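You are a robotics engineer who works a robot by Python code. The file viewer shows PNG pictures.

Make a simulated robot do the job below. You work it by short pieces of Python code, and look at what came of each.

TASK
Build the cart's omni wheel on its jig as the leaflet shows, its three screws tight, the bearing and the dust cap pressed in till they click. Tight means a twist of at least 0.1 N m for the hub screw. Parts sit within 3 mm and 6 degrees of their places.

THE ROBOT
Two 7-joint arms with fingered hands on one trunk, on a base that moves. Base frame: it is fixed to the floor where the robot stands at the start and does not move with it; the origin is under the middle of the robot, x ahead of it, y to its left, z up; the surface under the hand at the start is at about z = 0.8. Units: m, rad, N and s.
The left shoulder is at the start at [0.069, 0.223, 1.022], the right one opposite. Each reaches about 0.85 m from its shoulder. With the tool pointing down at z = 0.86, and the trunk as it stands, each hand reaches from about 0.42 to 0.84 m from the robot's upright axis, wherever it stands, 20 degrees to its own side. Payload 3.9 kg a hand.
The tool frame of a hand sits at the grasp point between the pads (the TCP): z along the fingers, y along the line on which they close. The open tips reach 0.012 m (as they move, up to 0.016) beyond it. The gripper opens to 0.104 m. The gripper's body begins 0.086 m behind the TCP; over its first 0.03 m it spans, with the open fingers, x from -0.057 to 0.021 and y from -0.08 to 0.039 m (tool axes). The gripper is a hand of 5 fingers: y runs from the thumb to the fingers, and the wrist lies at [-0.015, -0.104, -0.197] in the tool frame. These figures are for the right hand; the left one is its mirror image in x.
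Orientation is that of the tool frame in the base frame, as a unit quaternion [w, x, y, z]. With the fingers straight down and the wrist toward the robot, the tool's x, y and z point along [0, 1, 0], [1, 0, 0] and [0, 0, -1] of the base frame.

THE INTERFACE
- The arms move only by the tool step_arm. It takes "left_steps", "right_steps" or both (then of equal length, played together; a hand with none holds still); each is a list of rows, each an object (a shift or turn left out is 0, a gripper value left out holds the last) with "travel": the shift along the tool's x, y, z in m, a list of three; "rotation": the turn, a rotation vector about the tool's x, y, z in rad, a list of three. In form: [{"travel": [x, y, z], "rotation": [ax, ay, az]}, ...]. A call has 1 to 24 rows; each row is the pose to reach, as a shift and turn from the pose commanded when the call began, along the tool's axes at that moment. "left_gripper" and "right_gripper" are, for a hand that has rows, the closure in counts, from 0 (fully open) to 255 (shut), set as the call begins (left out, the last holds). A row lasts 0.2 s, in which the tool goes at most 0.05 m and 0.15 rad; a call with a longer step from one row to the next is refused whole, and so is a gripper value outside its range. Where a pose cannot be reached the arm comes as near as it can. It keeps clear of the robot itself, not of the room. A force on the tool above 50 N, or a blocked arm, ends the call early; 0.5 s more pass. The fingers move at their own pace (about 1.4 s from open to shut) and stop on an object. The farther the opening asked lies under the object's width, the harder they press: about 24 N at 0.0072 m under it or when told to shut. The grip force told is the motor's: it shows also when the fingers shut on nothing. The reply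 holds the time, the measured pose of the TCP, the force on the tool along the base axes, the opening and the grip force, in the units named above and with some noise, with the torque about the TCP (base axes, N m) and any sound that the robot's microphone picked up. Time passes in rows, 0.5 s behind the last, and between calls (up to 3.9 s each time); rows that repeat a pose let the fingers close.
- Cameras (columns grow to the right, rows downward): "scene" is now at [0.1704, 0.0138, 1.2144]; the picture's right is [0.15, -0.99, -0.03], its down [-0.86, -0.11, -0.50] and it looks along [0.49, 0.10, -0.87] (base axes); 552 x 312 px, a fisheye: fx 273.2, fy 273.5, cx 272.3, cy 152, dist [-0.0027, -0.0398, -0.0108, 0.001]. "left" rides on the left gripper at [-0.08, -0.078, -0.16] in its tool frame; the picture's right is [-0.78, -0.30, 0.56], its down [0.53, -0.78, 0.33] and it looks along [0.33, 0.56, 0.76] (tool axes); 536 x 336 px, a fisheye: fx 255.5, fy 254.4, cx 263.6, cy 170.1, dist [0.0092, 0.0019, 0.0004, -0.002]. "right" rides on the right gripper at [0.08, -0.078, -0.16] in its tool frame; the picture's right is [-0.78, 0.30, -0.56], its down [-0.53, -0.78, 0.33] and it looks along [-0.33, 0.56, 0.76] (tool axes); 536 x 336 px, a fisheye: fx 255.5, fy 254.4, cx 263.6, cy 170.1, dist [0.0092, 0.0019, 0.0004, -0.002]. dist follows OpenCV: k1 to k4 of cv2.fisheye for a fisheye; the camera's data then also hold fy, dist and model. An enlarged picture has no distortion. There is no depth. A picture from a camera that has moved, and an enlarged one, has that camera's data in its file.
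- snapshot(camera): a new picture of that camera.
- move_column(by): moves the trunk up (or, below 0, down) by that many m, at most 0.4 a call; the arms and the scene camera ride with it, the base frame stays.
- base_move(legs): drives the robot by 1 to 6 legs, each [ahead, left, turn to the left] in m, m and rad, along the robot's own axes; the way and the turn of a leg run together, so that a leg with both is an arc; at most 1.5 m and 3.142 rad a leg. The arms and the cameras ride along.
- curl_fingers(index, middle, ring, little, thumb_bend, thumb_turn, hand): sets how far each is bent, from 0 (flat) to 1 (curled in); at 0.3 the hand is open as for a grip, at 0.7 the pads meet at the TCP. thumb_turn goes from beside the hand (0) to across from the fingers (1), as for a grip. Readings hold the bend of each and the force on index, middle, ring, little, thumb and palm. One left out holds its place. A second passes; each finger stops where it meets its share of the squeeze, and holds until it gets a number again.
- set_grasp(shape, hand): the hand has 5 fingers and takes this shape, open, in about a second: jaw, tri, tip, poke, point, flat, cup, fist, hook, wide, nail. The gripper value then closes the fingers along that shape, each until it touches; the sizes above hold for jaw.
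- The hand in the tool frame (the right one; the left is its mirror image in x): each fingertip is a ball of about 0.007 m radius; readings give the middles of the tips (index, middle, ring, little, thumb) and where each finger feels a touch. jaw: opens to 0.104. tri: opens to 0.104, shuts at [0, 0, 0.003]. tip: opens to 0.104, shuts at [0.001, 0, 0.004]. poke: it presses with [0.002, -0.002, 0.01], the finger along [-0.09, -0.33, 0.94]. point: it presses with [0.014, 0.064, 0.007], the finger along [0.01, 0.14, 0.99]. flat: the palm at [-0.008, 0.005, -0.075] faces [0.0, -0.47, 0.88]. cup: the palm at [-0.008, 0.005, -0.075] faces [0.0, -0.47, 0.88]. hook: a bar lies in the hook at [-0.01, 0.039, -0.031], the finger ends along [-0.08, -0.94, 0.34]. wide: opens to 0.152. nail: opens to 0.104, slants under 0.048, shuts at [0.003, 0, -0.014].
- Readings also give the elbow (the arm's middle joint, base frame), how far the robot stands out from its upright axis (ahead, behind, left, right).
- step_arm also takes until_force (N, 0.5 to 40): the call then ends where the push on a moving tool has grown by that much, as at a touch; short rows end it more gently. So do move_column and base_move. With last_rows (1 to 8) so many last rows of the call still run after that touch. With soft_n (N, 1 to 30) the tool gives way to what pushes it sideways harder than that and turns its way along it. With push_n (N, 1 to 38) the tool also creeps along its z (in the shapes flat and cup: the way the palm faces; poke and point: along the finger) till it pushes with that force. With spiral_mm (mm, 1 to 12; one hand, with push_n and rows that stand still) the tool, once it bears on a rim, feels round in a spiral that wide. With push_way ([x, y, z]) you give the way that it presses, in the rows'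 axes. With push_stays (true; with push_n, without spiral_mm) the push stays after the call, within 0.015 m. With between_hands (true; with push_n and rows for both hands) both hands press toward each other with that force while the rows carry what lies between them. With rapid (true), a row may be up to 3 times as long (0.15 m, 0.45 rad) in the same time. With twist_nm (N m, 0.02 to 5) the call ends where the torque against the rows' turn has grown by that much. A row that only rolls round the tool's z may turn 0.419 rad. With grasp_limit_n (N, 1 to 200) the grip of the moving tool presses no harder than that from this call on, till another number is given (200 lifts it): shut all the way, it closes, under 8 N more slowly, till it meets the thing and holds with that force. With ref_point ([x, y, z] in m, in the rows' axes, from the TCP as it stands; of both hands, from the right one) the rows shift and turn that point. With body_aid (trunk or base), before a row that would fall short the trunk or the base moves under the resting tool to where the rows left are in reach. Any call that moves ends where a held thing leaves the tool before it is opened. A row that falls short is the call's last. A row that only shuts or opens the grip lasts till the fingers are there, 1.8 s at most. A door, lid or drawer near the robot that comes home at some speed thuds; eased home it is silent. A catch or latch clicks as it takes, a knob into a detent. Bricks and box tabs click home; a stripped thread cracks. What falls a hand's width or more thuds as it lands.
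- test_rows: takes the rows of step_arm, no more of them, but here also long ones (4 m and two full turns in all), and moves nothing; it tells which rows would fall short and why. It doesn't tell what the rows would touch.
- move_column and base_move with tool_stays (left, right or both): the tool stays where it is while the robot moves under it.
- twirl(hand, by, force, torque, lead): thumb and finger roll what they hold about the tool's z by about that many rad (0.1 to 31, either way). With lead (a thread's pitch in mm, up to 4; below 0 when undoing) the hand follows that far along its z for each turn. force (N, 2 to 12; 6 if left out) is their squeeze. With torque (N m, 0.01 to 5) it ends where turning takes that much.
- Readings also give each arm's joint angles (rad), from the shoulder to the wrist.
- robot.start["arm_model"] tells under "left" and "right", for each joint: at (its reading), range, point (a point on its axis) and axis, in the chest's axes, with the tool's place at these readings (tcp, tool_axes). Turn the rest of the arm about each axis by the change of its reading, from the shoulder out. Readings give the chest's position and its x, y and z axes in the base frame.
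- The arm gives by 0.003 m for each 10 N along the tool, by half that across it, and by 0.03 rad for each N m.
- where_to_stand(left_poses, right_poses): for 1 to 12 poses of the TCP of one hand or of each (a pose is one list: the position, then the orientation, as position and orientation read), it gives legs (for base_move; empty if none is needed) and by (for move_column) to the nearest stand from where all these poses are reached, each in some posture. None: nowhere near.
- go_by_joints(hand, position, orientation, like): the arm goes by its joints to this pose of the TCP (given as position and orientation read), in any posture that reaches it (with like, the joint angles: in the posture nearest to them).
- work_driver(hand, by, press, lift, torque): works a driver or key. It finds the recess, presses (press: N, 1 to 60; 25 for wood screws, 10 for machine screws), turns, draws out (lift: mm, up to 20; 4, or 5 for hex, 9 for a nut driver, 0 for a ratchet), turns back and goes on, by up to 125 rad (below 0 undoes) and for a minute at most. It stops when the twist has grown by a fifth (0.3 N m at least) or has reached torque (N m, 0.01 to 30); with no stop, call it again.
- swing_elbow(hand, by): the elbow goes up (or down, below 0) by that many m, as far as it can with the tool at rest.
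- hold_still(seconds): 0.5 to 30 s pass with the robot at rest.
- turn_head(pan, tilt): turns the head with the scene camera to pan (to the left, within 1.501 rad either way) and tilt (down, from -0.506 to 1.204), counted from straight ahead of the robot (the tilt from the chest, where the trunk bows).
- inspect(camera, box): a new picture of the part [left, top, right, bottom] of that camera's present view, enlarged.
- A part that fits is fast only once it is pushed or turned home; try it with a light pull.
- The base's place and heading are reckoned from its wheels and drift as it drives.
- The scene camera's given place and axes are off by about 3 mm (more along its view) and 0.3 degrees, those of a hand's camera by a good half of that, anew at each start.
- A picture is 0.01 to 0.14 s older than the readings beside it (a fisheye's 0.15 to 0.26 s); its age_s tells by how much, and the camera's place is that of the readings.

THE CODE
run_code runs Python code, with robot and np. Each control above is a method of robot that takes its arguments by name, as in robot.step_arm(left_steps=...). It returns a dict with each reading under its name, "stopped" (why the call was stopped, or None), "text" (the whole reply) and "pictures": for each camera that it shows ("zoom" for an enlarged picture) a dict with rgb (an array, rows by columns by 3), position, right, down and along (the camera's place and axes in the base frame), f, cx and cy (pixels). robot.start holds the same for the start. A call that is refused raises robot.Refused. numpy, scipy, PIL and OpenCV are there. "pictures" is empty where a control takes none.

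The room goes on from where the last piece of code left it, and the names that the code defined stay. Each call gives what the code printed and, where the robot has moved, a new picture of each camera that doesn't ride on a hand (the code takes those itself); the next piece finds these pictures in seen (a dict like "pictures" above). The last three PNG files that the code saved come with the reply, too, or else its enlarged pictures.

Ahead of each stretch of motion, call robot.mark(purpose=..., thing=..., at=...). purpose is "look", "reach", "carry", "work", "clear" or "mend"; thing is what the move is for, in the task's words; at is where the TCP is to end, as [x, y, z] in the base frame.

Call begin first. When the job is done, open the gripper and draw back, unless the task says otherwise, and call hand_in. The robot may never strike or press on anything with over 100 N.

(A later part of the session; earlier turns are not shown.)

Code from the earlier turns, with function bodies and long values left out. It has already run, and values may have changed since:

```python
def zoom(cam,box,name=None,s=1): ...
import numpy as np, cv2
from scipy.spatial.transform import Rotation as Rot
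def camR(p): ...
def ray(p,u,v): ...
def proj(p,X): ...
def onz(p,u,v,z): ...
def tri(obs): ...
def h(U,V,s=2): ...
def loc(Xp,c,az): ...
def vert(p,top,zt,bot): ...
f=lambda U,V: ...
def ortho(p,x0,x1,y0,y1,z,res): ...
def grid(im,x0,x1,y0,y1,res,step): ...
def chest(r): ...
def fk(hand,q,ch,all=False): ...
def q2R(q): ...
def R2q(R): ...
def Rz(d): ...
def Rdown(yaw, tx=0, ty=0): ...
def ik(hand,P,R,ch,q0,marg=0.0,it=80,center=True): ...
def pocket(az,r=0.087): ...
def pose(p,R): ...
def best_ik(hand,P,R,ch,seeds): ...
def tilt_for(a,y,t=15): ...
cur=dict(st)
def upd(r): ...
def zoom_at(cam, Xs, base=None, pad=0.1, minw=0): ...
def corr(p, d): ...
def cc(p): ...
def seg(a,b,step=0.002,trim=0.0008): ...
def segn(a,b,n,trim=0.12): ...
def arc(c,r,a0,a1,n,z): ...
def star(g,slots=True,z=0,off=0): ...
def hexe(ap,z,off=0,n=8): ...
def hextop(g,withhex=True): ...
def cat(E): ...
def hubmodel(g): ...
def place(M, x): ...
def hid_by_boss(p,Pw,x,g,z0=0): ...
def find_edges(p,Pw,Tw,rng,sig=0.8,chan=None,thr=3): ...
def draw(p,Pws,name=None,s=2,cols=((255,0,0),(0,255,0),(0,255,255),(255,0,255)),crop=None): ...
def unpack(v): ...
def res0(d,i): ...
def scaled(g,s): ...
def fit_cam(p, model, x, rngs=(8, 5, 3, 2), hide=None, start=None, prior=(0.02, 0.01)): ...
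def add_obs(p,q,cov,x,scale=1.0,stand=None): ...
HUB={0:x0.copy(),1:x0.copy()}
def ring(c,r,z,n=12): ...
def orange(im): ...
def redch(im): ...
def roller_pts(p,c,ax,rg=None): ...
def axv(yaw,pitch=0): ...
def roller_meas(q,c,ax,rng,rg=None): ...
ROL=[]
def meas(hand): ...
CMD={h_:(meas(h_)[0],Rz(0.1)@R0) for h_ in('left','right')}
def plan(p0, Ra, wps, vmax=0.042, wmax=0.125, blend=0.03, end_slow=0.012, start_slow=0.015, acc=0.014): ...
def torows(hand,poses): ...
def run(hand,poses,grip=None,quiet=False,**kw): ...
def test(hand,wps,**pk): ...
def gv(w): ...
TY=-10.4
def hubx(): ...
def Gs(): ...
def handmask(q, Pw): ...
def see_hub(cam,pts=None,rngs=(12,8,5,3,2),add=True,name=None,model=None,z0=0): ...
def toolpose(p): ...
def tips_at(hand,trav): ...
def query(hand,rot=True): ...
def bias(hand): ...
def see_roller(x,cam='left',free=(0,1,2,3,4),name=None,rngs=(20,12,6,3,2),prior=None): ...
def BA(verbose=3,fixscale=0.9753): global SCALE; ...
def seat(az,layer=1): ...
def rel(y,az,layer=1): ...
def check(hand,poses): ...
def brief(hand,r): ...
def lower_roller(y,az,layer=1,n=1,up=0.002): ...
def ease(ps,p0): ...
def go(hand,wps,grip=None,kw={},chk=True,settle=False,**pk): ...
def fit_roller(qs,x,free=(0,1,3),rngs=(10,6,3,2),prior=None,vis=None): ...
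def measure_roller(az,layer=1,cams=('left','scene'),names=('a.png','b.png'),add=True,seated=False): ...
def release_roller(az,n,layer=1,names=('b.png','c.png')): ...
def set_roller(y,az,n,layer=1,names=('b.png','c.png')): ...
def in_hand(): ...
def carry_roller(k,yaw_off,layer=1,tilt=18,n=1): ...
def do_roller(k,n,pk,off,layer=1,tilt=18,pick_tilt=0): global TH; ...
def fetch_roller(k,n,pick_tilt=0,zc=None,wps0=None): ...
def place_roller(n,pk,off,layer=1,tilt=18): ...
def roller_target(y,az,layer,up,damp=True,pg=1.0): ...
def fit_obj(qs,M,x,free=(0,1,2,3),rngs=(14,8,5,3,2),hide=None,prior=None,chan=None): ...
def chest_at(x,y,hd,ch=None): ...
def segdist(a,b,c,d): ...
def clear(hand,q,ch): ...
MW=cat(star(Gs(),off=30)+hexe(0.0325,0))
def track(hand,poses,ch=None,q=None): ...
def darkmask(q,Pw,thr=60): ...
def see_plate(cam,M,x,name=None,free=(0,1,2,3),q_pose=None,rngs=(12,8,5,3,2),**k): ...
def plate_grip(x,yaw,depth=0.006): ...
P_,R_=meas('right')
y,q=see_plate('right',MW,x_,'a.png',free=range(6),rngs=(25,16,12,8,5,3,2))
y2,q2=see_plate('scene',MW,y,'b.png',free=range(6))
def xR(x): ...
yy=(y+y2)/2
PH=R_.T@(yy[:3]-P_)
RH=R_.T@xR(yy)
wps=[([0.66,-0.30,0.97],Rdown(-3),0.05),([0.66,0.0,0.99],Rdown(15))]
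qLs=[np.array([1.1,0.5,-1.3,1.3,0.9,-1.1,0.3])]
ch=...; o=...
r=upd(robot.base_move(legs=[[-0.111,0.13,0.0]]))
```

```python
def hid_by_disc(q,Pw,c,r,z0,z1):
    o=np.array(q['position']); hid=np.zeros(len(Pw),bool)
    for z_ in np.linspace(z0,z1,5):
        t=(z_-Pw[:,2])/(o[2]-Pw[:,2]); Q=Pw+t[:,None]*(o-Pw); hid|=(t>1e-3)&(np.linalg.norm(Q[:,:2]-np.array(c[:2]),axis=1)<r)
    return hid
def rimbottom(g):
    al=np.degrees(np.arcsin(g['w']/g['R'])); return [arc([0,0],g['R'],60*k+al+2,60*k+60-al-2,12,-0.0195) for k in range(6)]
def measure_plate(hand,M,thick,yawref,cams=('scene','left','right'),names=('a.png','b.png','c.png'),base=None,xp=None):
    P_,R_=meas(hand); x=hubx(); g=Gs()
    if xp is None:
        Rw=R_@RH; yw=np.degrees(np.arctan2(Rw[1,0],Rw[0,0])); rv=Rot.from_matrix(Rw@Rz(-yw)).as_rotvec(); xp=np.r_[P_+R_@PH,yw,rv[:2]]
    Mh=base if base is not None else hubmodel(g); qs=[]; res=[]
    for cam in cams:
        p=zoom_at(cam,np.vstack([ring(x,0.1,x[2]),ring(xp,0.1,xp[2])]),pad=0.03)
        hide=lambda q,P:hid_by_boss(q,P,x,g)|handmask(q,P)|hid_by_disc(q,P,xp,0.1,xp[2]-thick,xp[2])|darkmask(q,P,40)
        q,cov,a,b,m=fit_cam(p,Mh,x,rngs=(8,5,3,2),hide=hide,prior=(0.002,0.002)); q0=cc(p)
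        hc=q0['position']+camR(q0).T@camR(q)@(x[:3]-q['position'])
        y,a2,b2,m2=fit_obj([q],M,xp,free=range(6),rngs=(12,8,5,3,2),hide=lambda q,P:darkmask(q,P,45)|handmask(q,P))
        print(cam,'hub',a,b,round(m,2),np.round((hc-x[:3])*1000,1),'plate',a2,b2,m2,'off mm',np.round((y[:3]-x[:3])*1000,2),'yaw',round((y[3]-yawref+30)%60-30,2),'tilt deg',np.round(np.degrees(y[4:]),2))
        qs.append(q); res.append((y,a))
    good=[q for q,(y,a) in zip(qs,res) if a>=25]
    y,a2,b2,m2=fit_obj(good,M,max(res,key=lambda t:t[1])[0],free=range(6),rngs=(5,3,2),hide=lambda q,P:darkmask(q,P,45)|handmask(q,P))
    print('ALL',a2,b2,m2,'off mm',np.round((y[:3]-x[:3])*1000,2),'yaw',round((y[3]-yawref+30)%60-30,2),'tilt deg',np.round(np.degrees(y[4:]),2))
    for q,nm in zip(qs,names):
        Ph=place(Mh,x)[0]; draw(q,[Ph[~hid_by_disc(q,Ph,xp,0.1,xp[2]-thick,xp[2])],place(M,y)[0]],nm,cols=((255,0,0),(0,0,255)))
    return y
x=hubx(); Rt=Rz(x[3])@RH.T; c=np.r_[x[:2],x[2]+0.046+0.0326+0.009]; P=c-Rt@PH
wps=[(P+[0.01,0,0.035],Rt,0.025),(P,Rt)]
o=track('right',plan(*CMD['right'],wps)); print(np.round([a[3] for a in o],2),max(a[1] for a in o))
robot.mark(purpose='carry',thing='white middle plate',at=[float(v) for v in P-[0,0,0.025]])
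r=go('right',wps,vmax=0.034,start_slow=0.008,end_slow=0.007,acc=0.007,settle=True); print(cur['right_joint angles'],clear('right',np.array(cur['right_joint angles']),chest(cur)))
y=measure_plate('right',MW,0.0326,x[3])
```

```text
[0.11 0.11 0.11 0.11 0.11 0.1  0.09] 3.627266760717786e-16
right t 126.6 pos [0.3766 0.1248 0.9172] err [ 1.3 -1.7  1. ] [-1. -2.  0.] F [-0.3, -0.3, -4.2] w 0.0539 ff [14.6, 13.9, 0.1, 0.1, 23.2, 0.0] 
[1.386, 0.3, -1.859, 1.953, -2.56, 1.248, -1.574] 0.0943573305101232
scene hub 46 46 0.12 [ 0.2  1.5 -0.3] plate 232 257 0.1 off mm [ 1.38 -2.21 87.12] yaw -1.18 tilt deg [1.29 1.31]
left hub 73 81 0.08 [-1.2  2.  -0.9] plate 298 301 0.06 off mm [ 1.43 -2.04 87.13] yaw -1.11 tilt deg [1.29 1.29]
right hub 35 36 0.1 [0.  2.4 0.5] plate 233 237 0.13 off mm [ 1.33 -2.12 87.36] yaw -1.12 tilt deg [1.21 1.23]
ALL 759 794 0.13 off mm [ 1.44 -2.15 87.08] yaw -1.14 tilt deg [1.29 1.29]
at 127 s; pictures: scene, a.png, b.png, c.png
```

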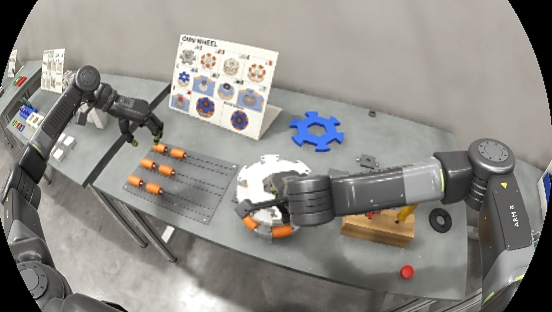

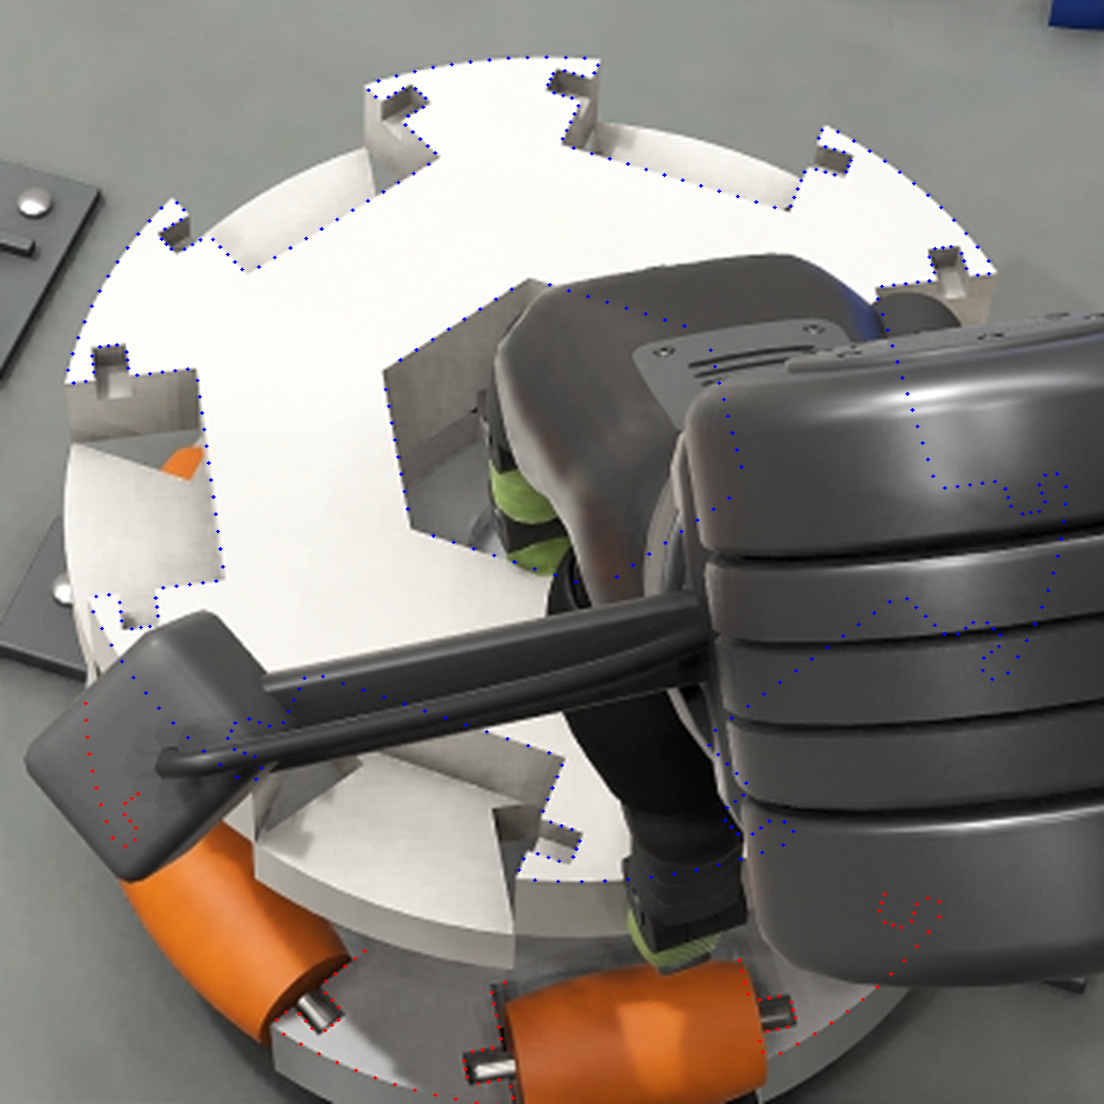

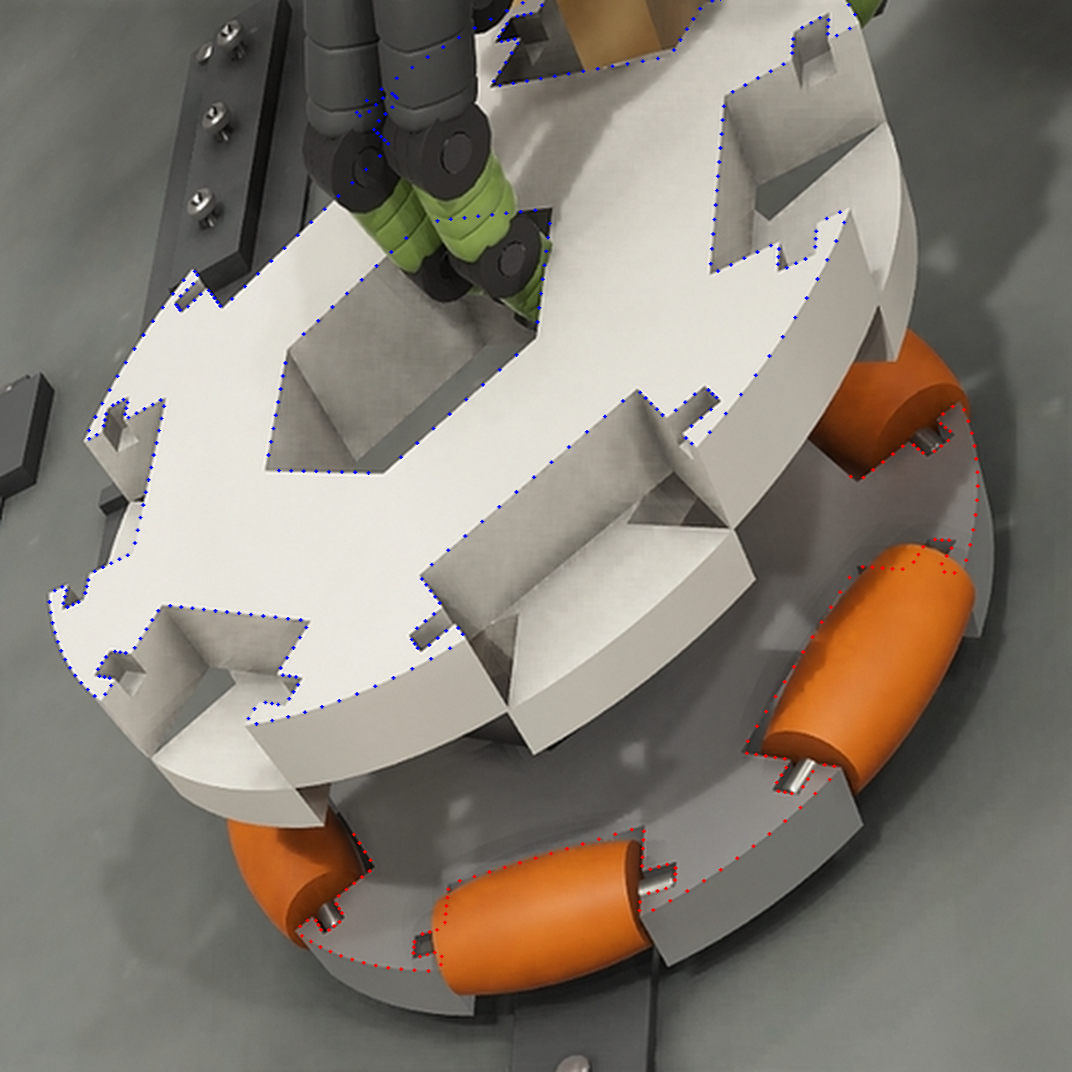

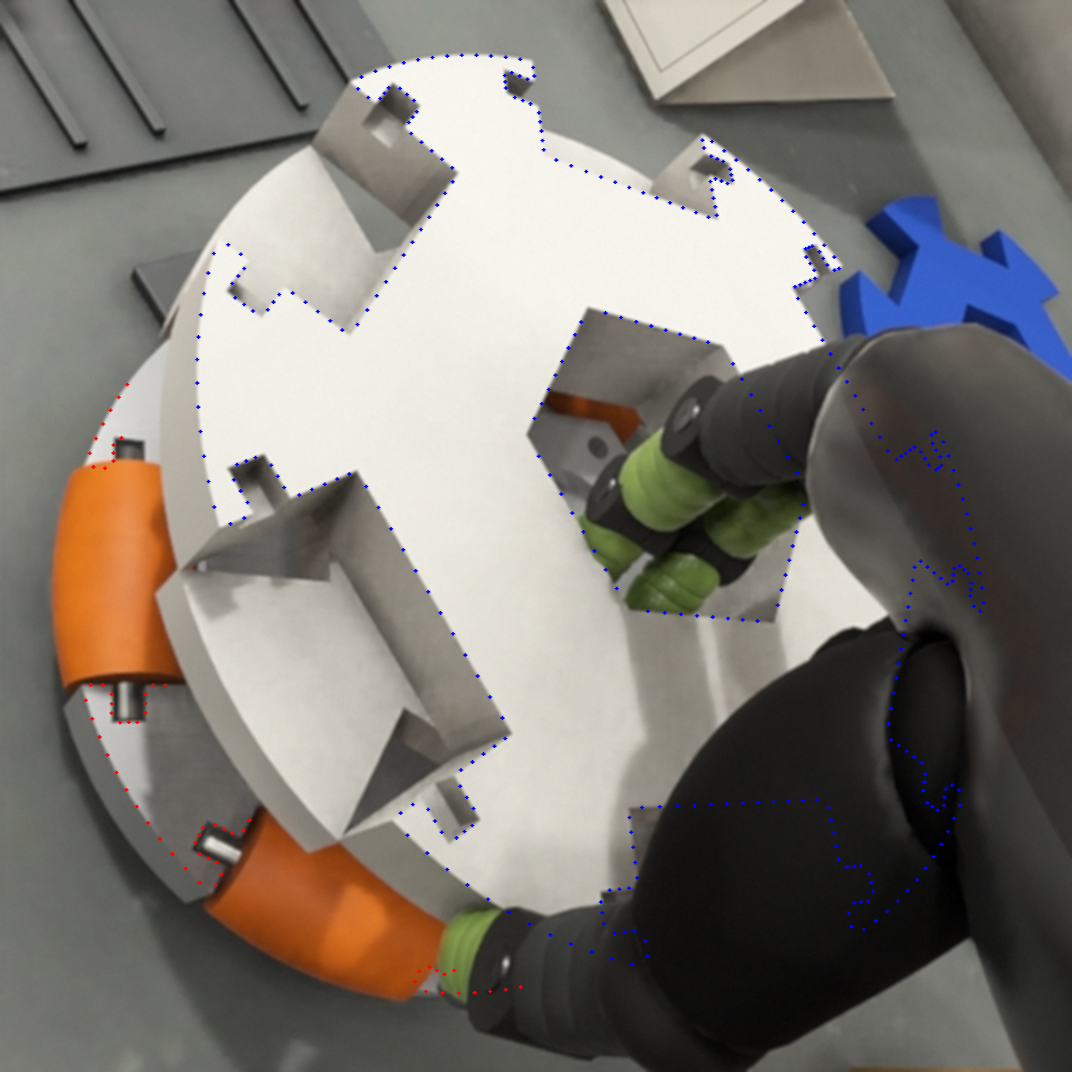

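```python
def plate_target(hand,y,ztop,gain=1.0):
    x=hubx(); p0,Ra=CMD[hand]; dyaw=-((y[3]-x[3]+30)%60-30)
    dR=Rz(dyaw)@Rot.from_rotvec([-y[4],-y[5],0]).as_matrix(); Rn=dR@Ra
    d=np.r_[gain*(x[:2]-y[:2]),x[2]+ztop-y[2]]
    return p0+d+Ra@PH-Rn@PH,Rn
P,Rn=plate_target('right',y,0.0786+0.003,gain=0.8)
r=go('right',[(P,Rn)],start_slow=0.006,end_slow=0.006,acc=0,settle=True,chk=False)
y=measure_plate('right',MW,0.0326,x[3],names=('a.png',))
```

```text
right t 127.8 pos [0.3748 0.1258 0.91  ] err [ 0.1 -1.1  0.1] [1. 3. 0.] F [-0.1, -0.1, -3.5] w 0.0539 ff [14.3, 14.5, 0.0, 0.0, 23.6, 0.0] 
scene hub 33 35 0.15 [ 0.7  1.3 -2.3] plate 240 255 0.09 off mm [-1.28  0.47 83.08] yaw 1.47 tilt deg [0.04 0.48]
left hub 73 83 0.08 [-1.1  1.8 -0.8] plate 301 304 0.06 off mm [-0.03  0.75 80.32] yaw 1.45 tilt deg [0.09 0.46]
right hub 29 29 0.07 [ 0.2  1.6 -0. ] plate 235 237 0.13 off mm [ 0.02  0.65 80.14] yaw 1.5 tilt deg [0.02 0.36]
ALL 597 794 0.2 off mm [-0.02  0.68 80.26] yaw 1.48 tilt deg [0.06 0.42]
at 128 s; pictures: scene, a.png
```

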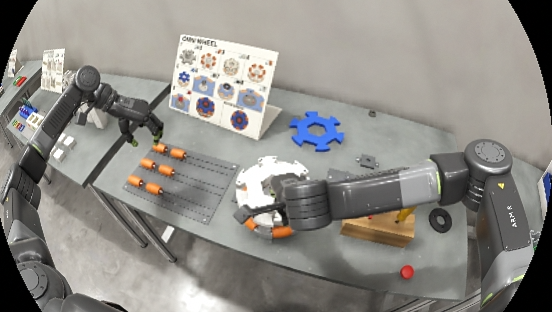

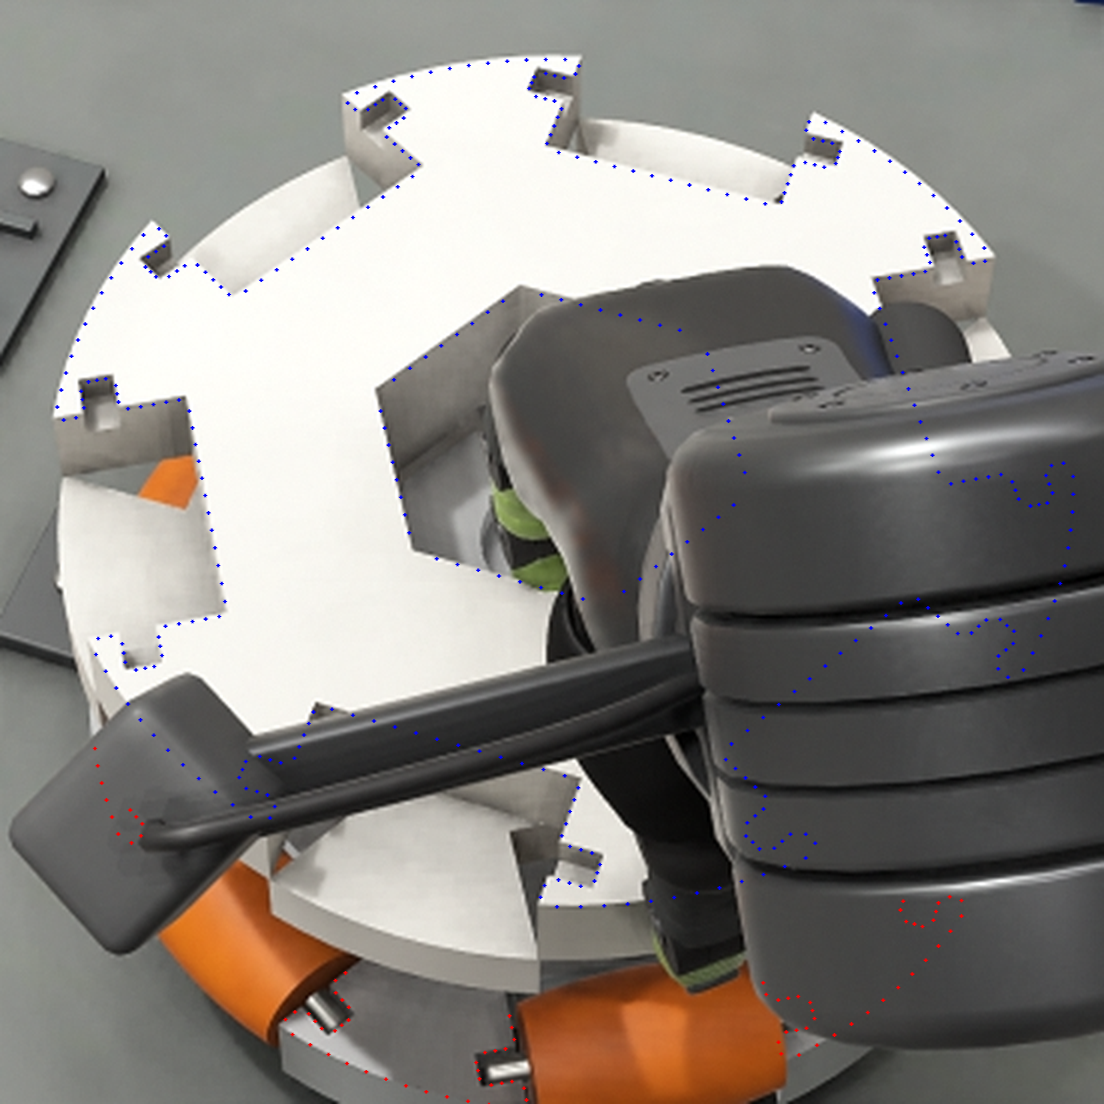

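```python
r=upd(robot.hold_still(seconds=0.5)); brief('right',r); print(cur['right_fingertips'],r.get('right_touch'))
y=measure_plate('right',MW,0.0326,x[3],cams=('left','right'),names=('a.png','b.png'))
P_,R_=meas('right'); print(R_.T@(y[:3]-P_),Rot.from_matrix(RH.T@R_.T@xR(y)).as_rotvec(degrees=True))
```

```text
right t 128.3 pos [0.3749 0.1258 0.9101] err [ 0.2 -1.1  0.2] [1. 3. 0.] F [-1.0, 0.0, -2.9] w 0.0539 ff [14.5, 14.3, 0.0, 0.1, 23.5, 0.1] 
[[0.0093, 0.0367, 0.0039], [-0.0095, 0.0358, 0.0048], [-0.0249, -0.0051, -0.0655], [-0.037, -0.0049, -0.0697], [-0.0015, -0.0379, 0.0032]] [[0.0112, 0.0316, 0.0037], [-0.0109, 0.0324, 0.0031], None, None, [0.0005, -0.0331, 0.0031]]
left hub 72 80 0.07 [-1.2  1.8 -0.8] plate 302 308 0.07 off mm [ 0.09  0.57 80.35] yaw 1.19 tilt deg [0.12 0.47]
right hub 30 30 0.14 [ 0.1  1.6 -0.1] plate 236 238 0.12 off mm [ 0.07  0.53 80.34] yaw 1.24 tilt deg [0.08 0.37]
ALL 537 544 0.11 off mm [ 0.08  0.53 80.32] yaw 1.23 tilt deg [0.11 0.43]
[-0.0013  0.0629 -0.0025] [1.7809 0.9961 0.0823]
at 128 s; pictures: scene, a.png, b.png
```

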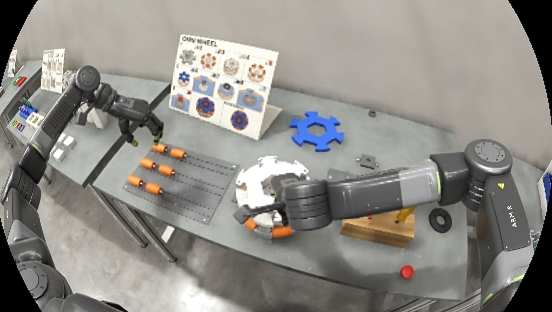

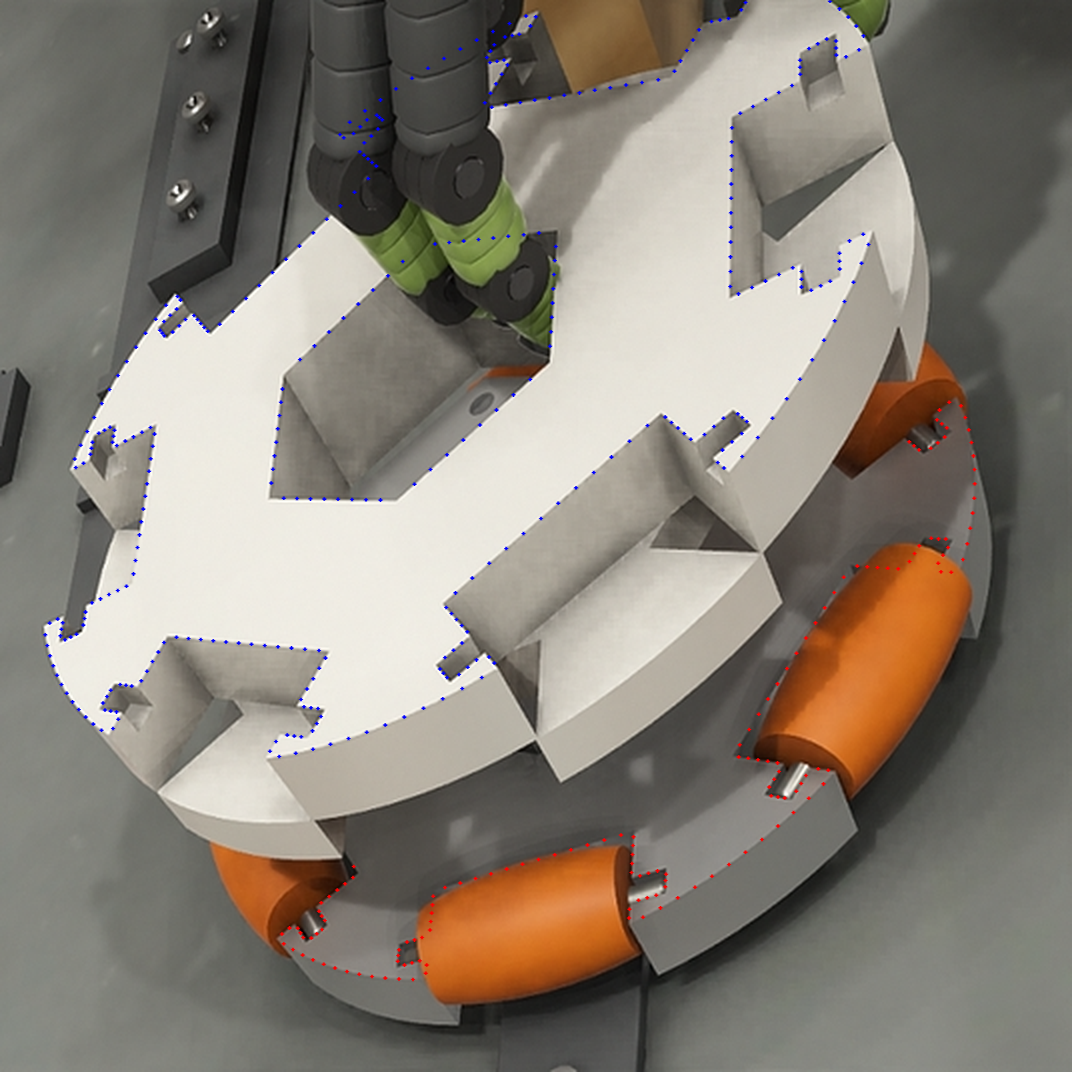

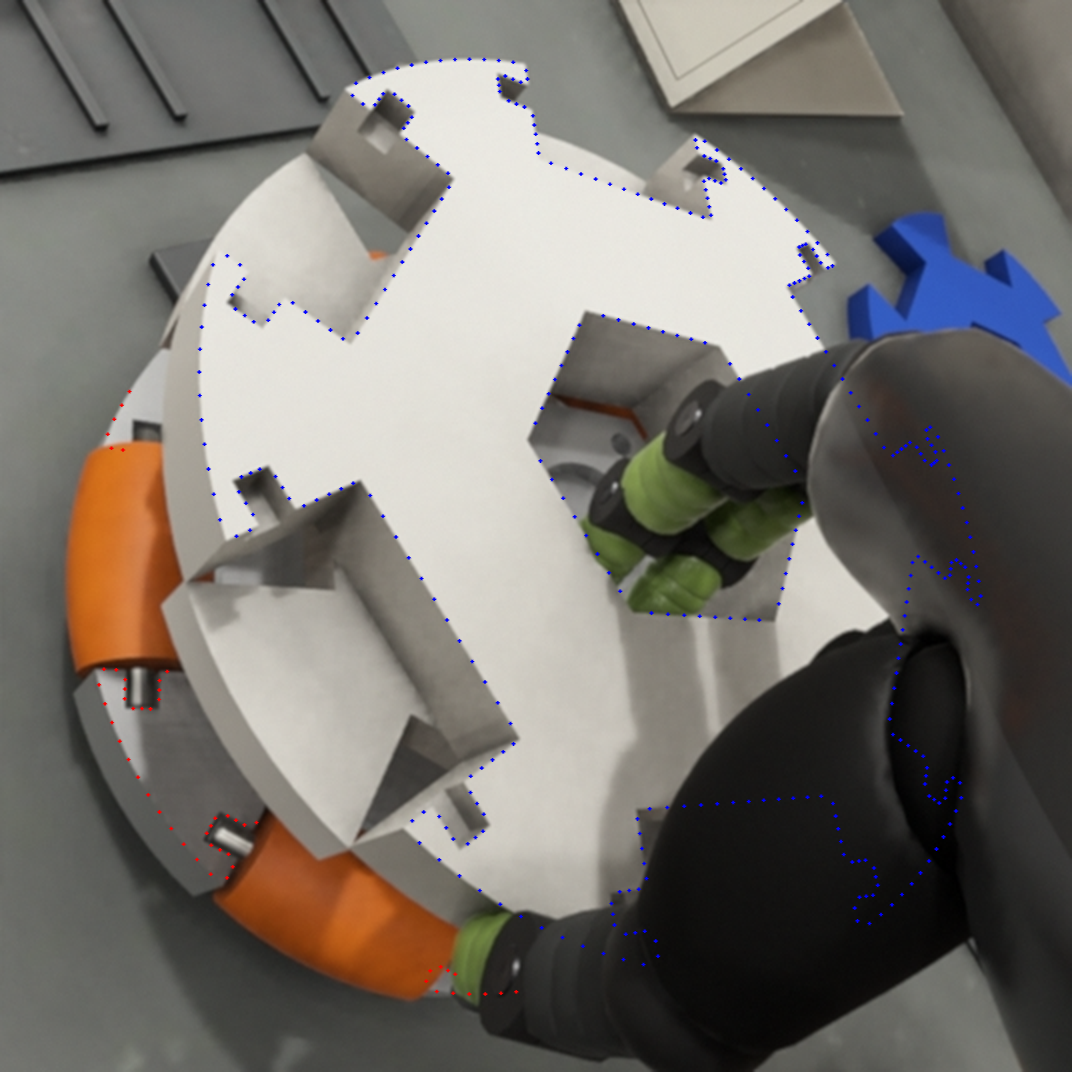

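```python
y_=y.copy(); y_[3]-=0.3
P,Rn=plate_target('right',y_,0.0595,gain=0.7)
r=run('right',[(P+[0,0,h_],Rn) for h_ in(0.0200,0.0185,0.0165,0.014,0.0105,0.0065,0.003,0.0)],until_force=4)
if r['stopped']: CMD['right']=query('right')
print(cur['right_torque'],r.get('right_touch'))
y=measure_plate('right',MW,0.0326,x[3],cams=('left','right'),names=('a.png','b.png'))
```

```text
right t 129.9 pos [0.3745 0.1276 0.9043] err [0. 0. 0.] [-2.  2. -1.] F [0.4, -0.8, -3.6] w 0.0539 ff [14.3, 14.2, 0.1, 0.0, 23.5, 0.0] STOP:stopped in row 5 (right hand): the force on the tool changed by as much as was asked; the commanded pose now lies on the row's line, as far along as t
[-0.08, 0.22, -0.05] [[0.0113, 0.0326, 0.0047], [-0.0105, 0.0335, 0.0043], None, None, [0.0004, -0.033, 0.0033]]
left hub 74 82 0.08 [ 0.5  0.6 -0.2] plate 311 312 0.06 off mm [-0.27  1.39 76.23] yaw 0.09 tilt deg [-0.6 -0.5]
right hub 29 29 0.12 [0.  0.2 0.3] plate 229 235 0.13 off mm [ 0.22  1.12 75.36] yaw 0.01 tilt deg [-0.71 -0.28]
ALL 478 546 0.25 off mm [-0.18  0.97 75.94] yaw 0.02 tilt deg [-0.69 -0.42]
at 130 s; pictures: scene, a.png, b.png
```

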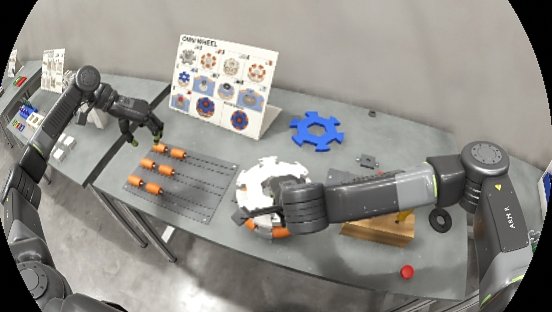

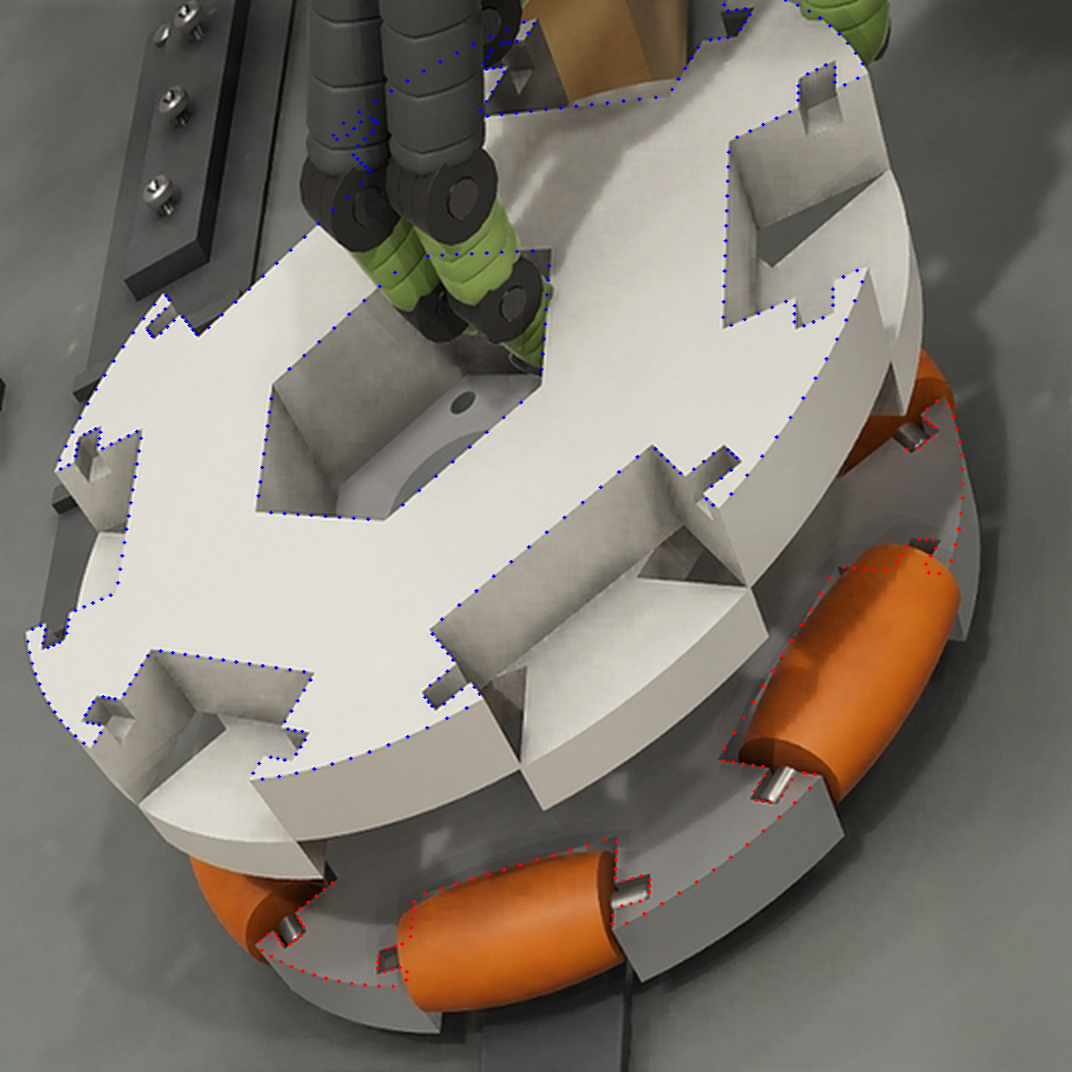

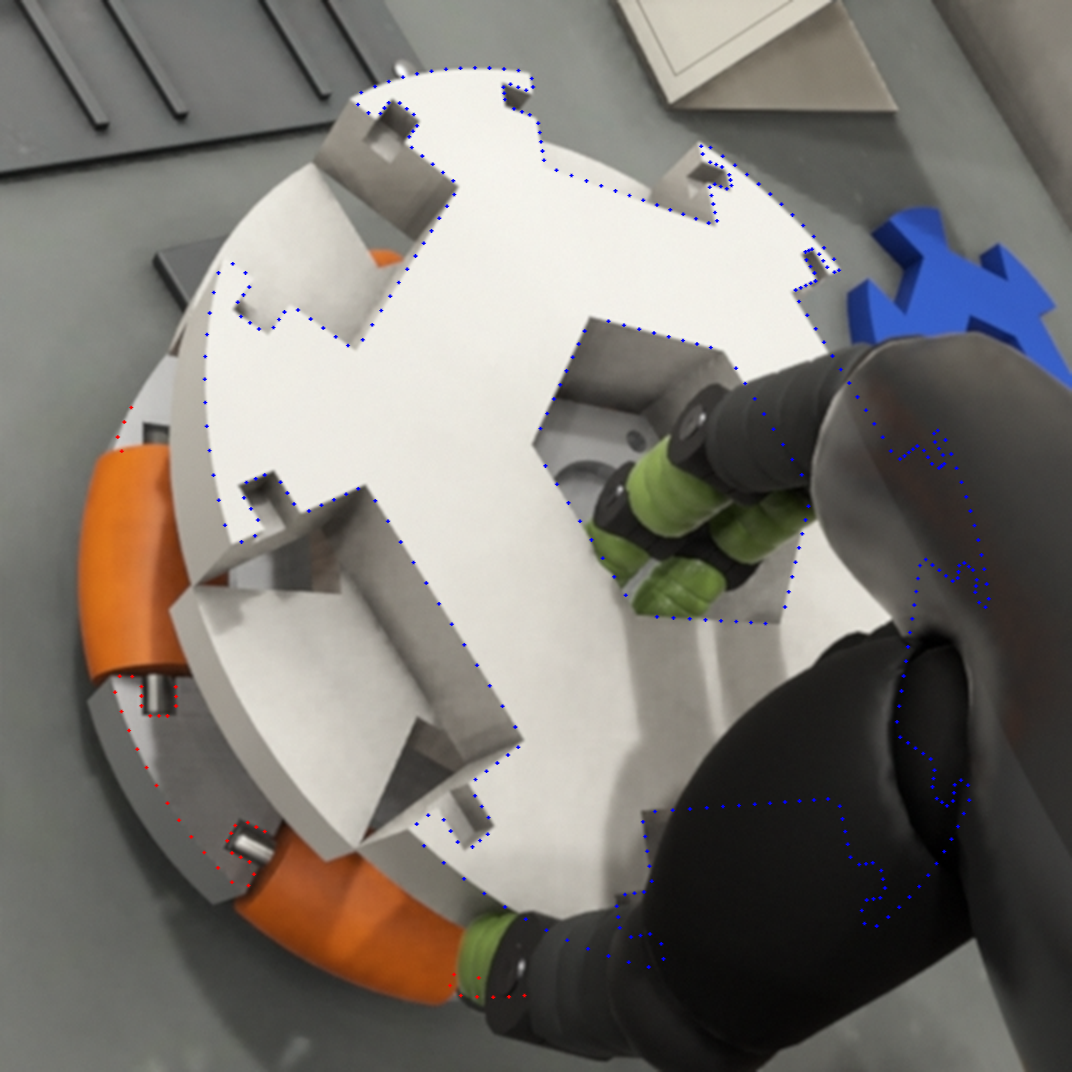

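```python
p0,Ra=CMD['right']; d=np.array([0.0,-0.001,0])
r=run('right',[(p0+d+[0,0,h_],Ra) for h_ in(0.0003,-0.001,-0.003,-0.006,-0.009,-0.012,-0.0145,-0.016)],until_force=4)
if r['stopped']: CMD['right']=query('right')
print(cur['right_torque'],r.get('right_touch'))
y=measure_plate('right',MW,0.0326,x[3],cams=('left','right'),names=('a.png','b.png'))
```

```text
right t 131.8 pos [0.3755 0.1271 0.8907] err [1.7 0.9 0.9] [ 3.  1. -4.] F [-0.5, 0.9, -2.2] w 0.0534 ff [13.5, 14.4, 0.1, 0.1, 23.7, 0.0] 
[-0.06, 0.18, 0.02] [[0.0106, 0.0312, 0.0041], [-0.0097, 0.0325, 0.0048], None, None, [0.0011, -0.0327, 0.0032]]
left hub 68 75 0.06 [ 0.4  1.6 -0.1] plate 315 318 0.07 off mm [ 0.25  0.27 62.34] yaw -0.38 tilt deg [0.54 0.12]
right hub 27 27 0.05 [0.5 0.9 1. ] plate 234 236 0.13 off mm [ 0.09 -0.34 61.68] yaw -0.49 tilt deg [0.42 0.07]
ALL 499 553 0.32 off mm [ 0.23 -0.38 61.83] yaw -0.41 tilt deg [0.41 0.13]
at 132 s; pictures: scene, a.png, b.png
```

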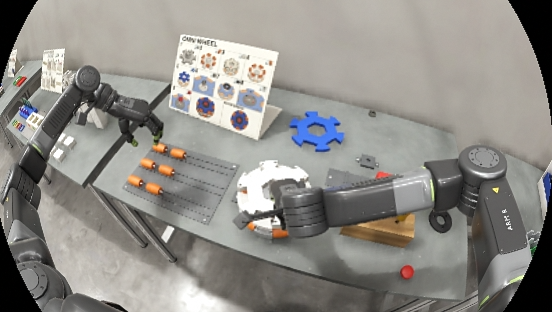

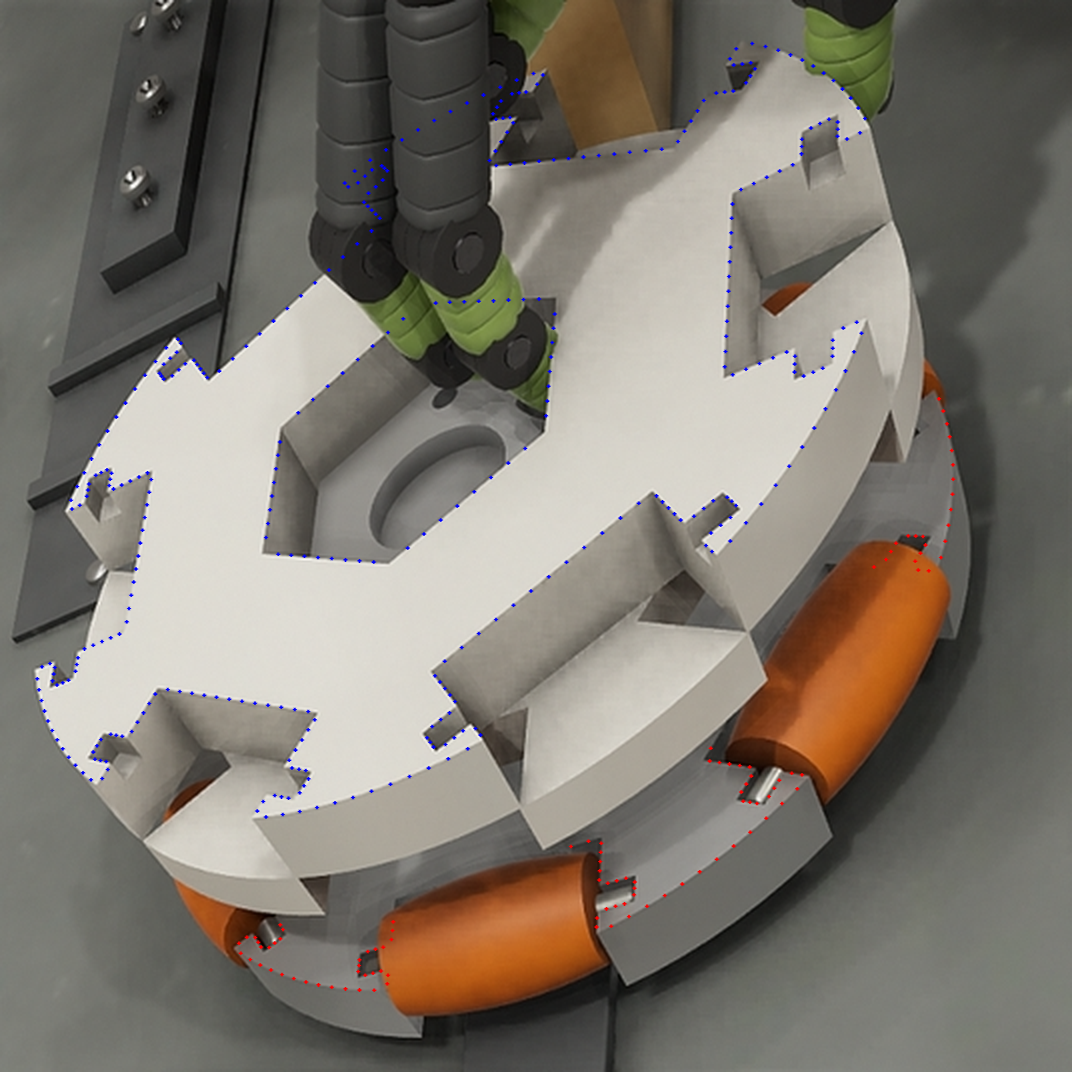

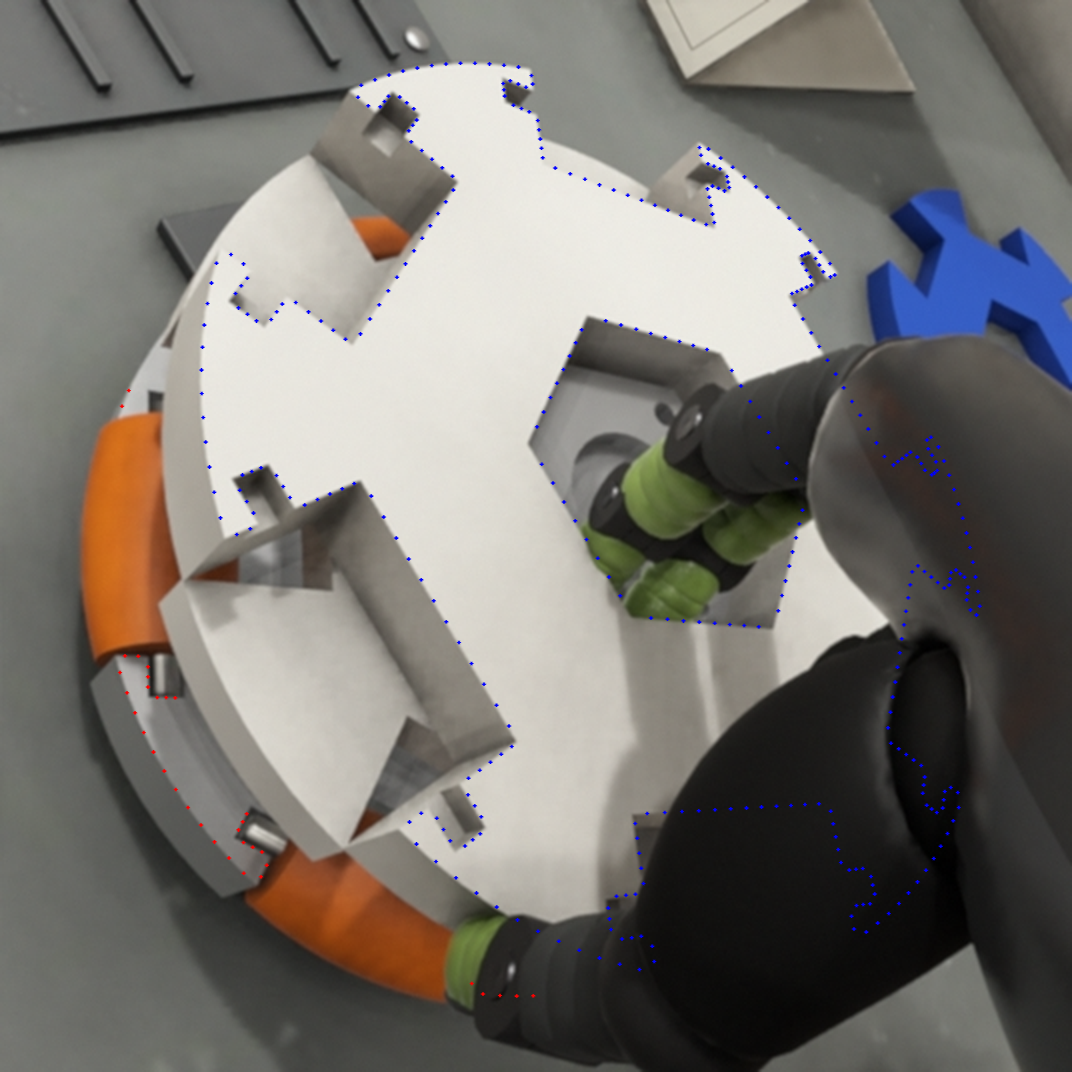

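```python
robot.mark(purpose='clear',thing='white middle plate',at=[float(v) for v in CMD['right'][0]])
r=run('right',[CMD['right']],grip=gv(0.076)); print([l for l in r['text'].split('\n') if 'sound' in l or 'heard' in l])
x=hubx()
y=measure_plate('right',MW,0.0326,x[3],cams=('left','right'),names=('a.png','b.png'),xp=np.r_[x[:2],x[2]+0.0326,x[3],0,0])
```

```text
right t 133.3 pos [0.3747 0.126  0.8892] err [ 0.9 -0.2 -0.6] [ 1.  3. -2.] F [0.3, -0.8, 0.1] w 0.0769 ff [0.0, 0.0, 0.1, 0.0, 0.1, 0.1] 
[]
left hub 76 77 0.05 [0.3 1.7 0.2] plate 327 329 0.06 off mm [ 0.03  0.08 33.04] yaw 0.22 tilt deg [ 0.   -0.01]
right hub 58 58 0.13 [-0.6  1.8 -0.1] plate 247 253 0.17 off mm [ 0.06  0.04 32.91] yaw 0.24 tilt deg [ 0.07 -0.  ]
ALL 571 580 0.09 off mm [ 0.03  0.03 33.  ] yaw 0.22 tilt deg [ 0.   -0.01]
at 133 s; pictures: scene, a.png, b.png
```

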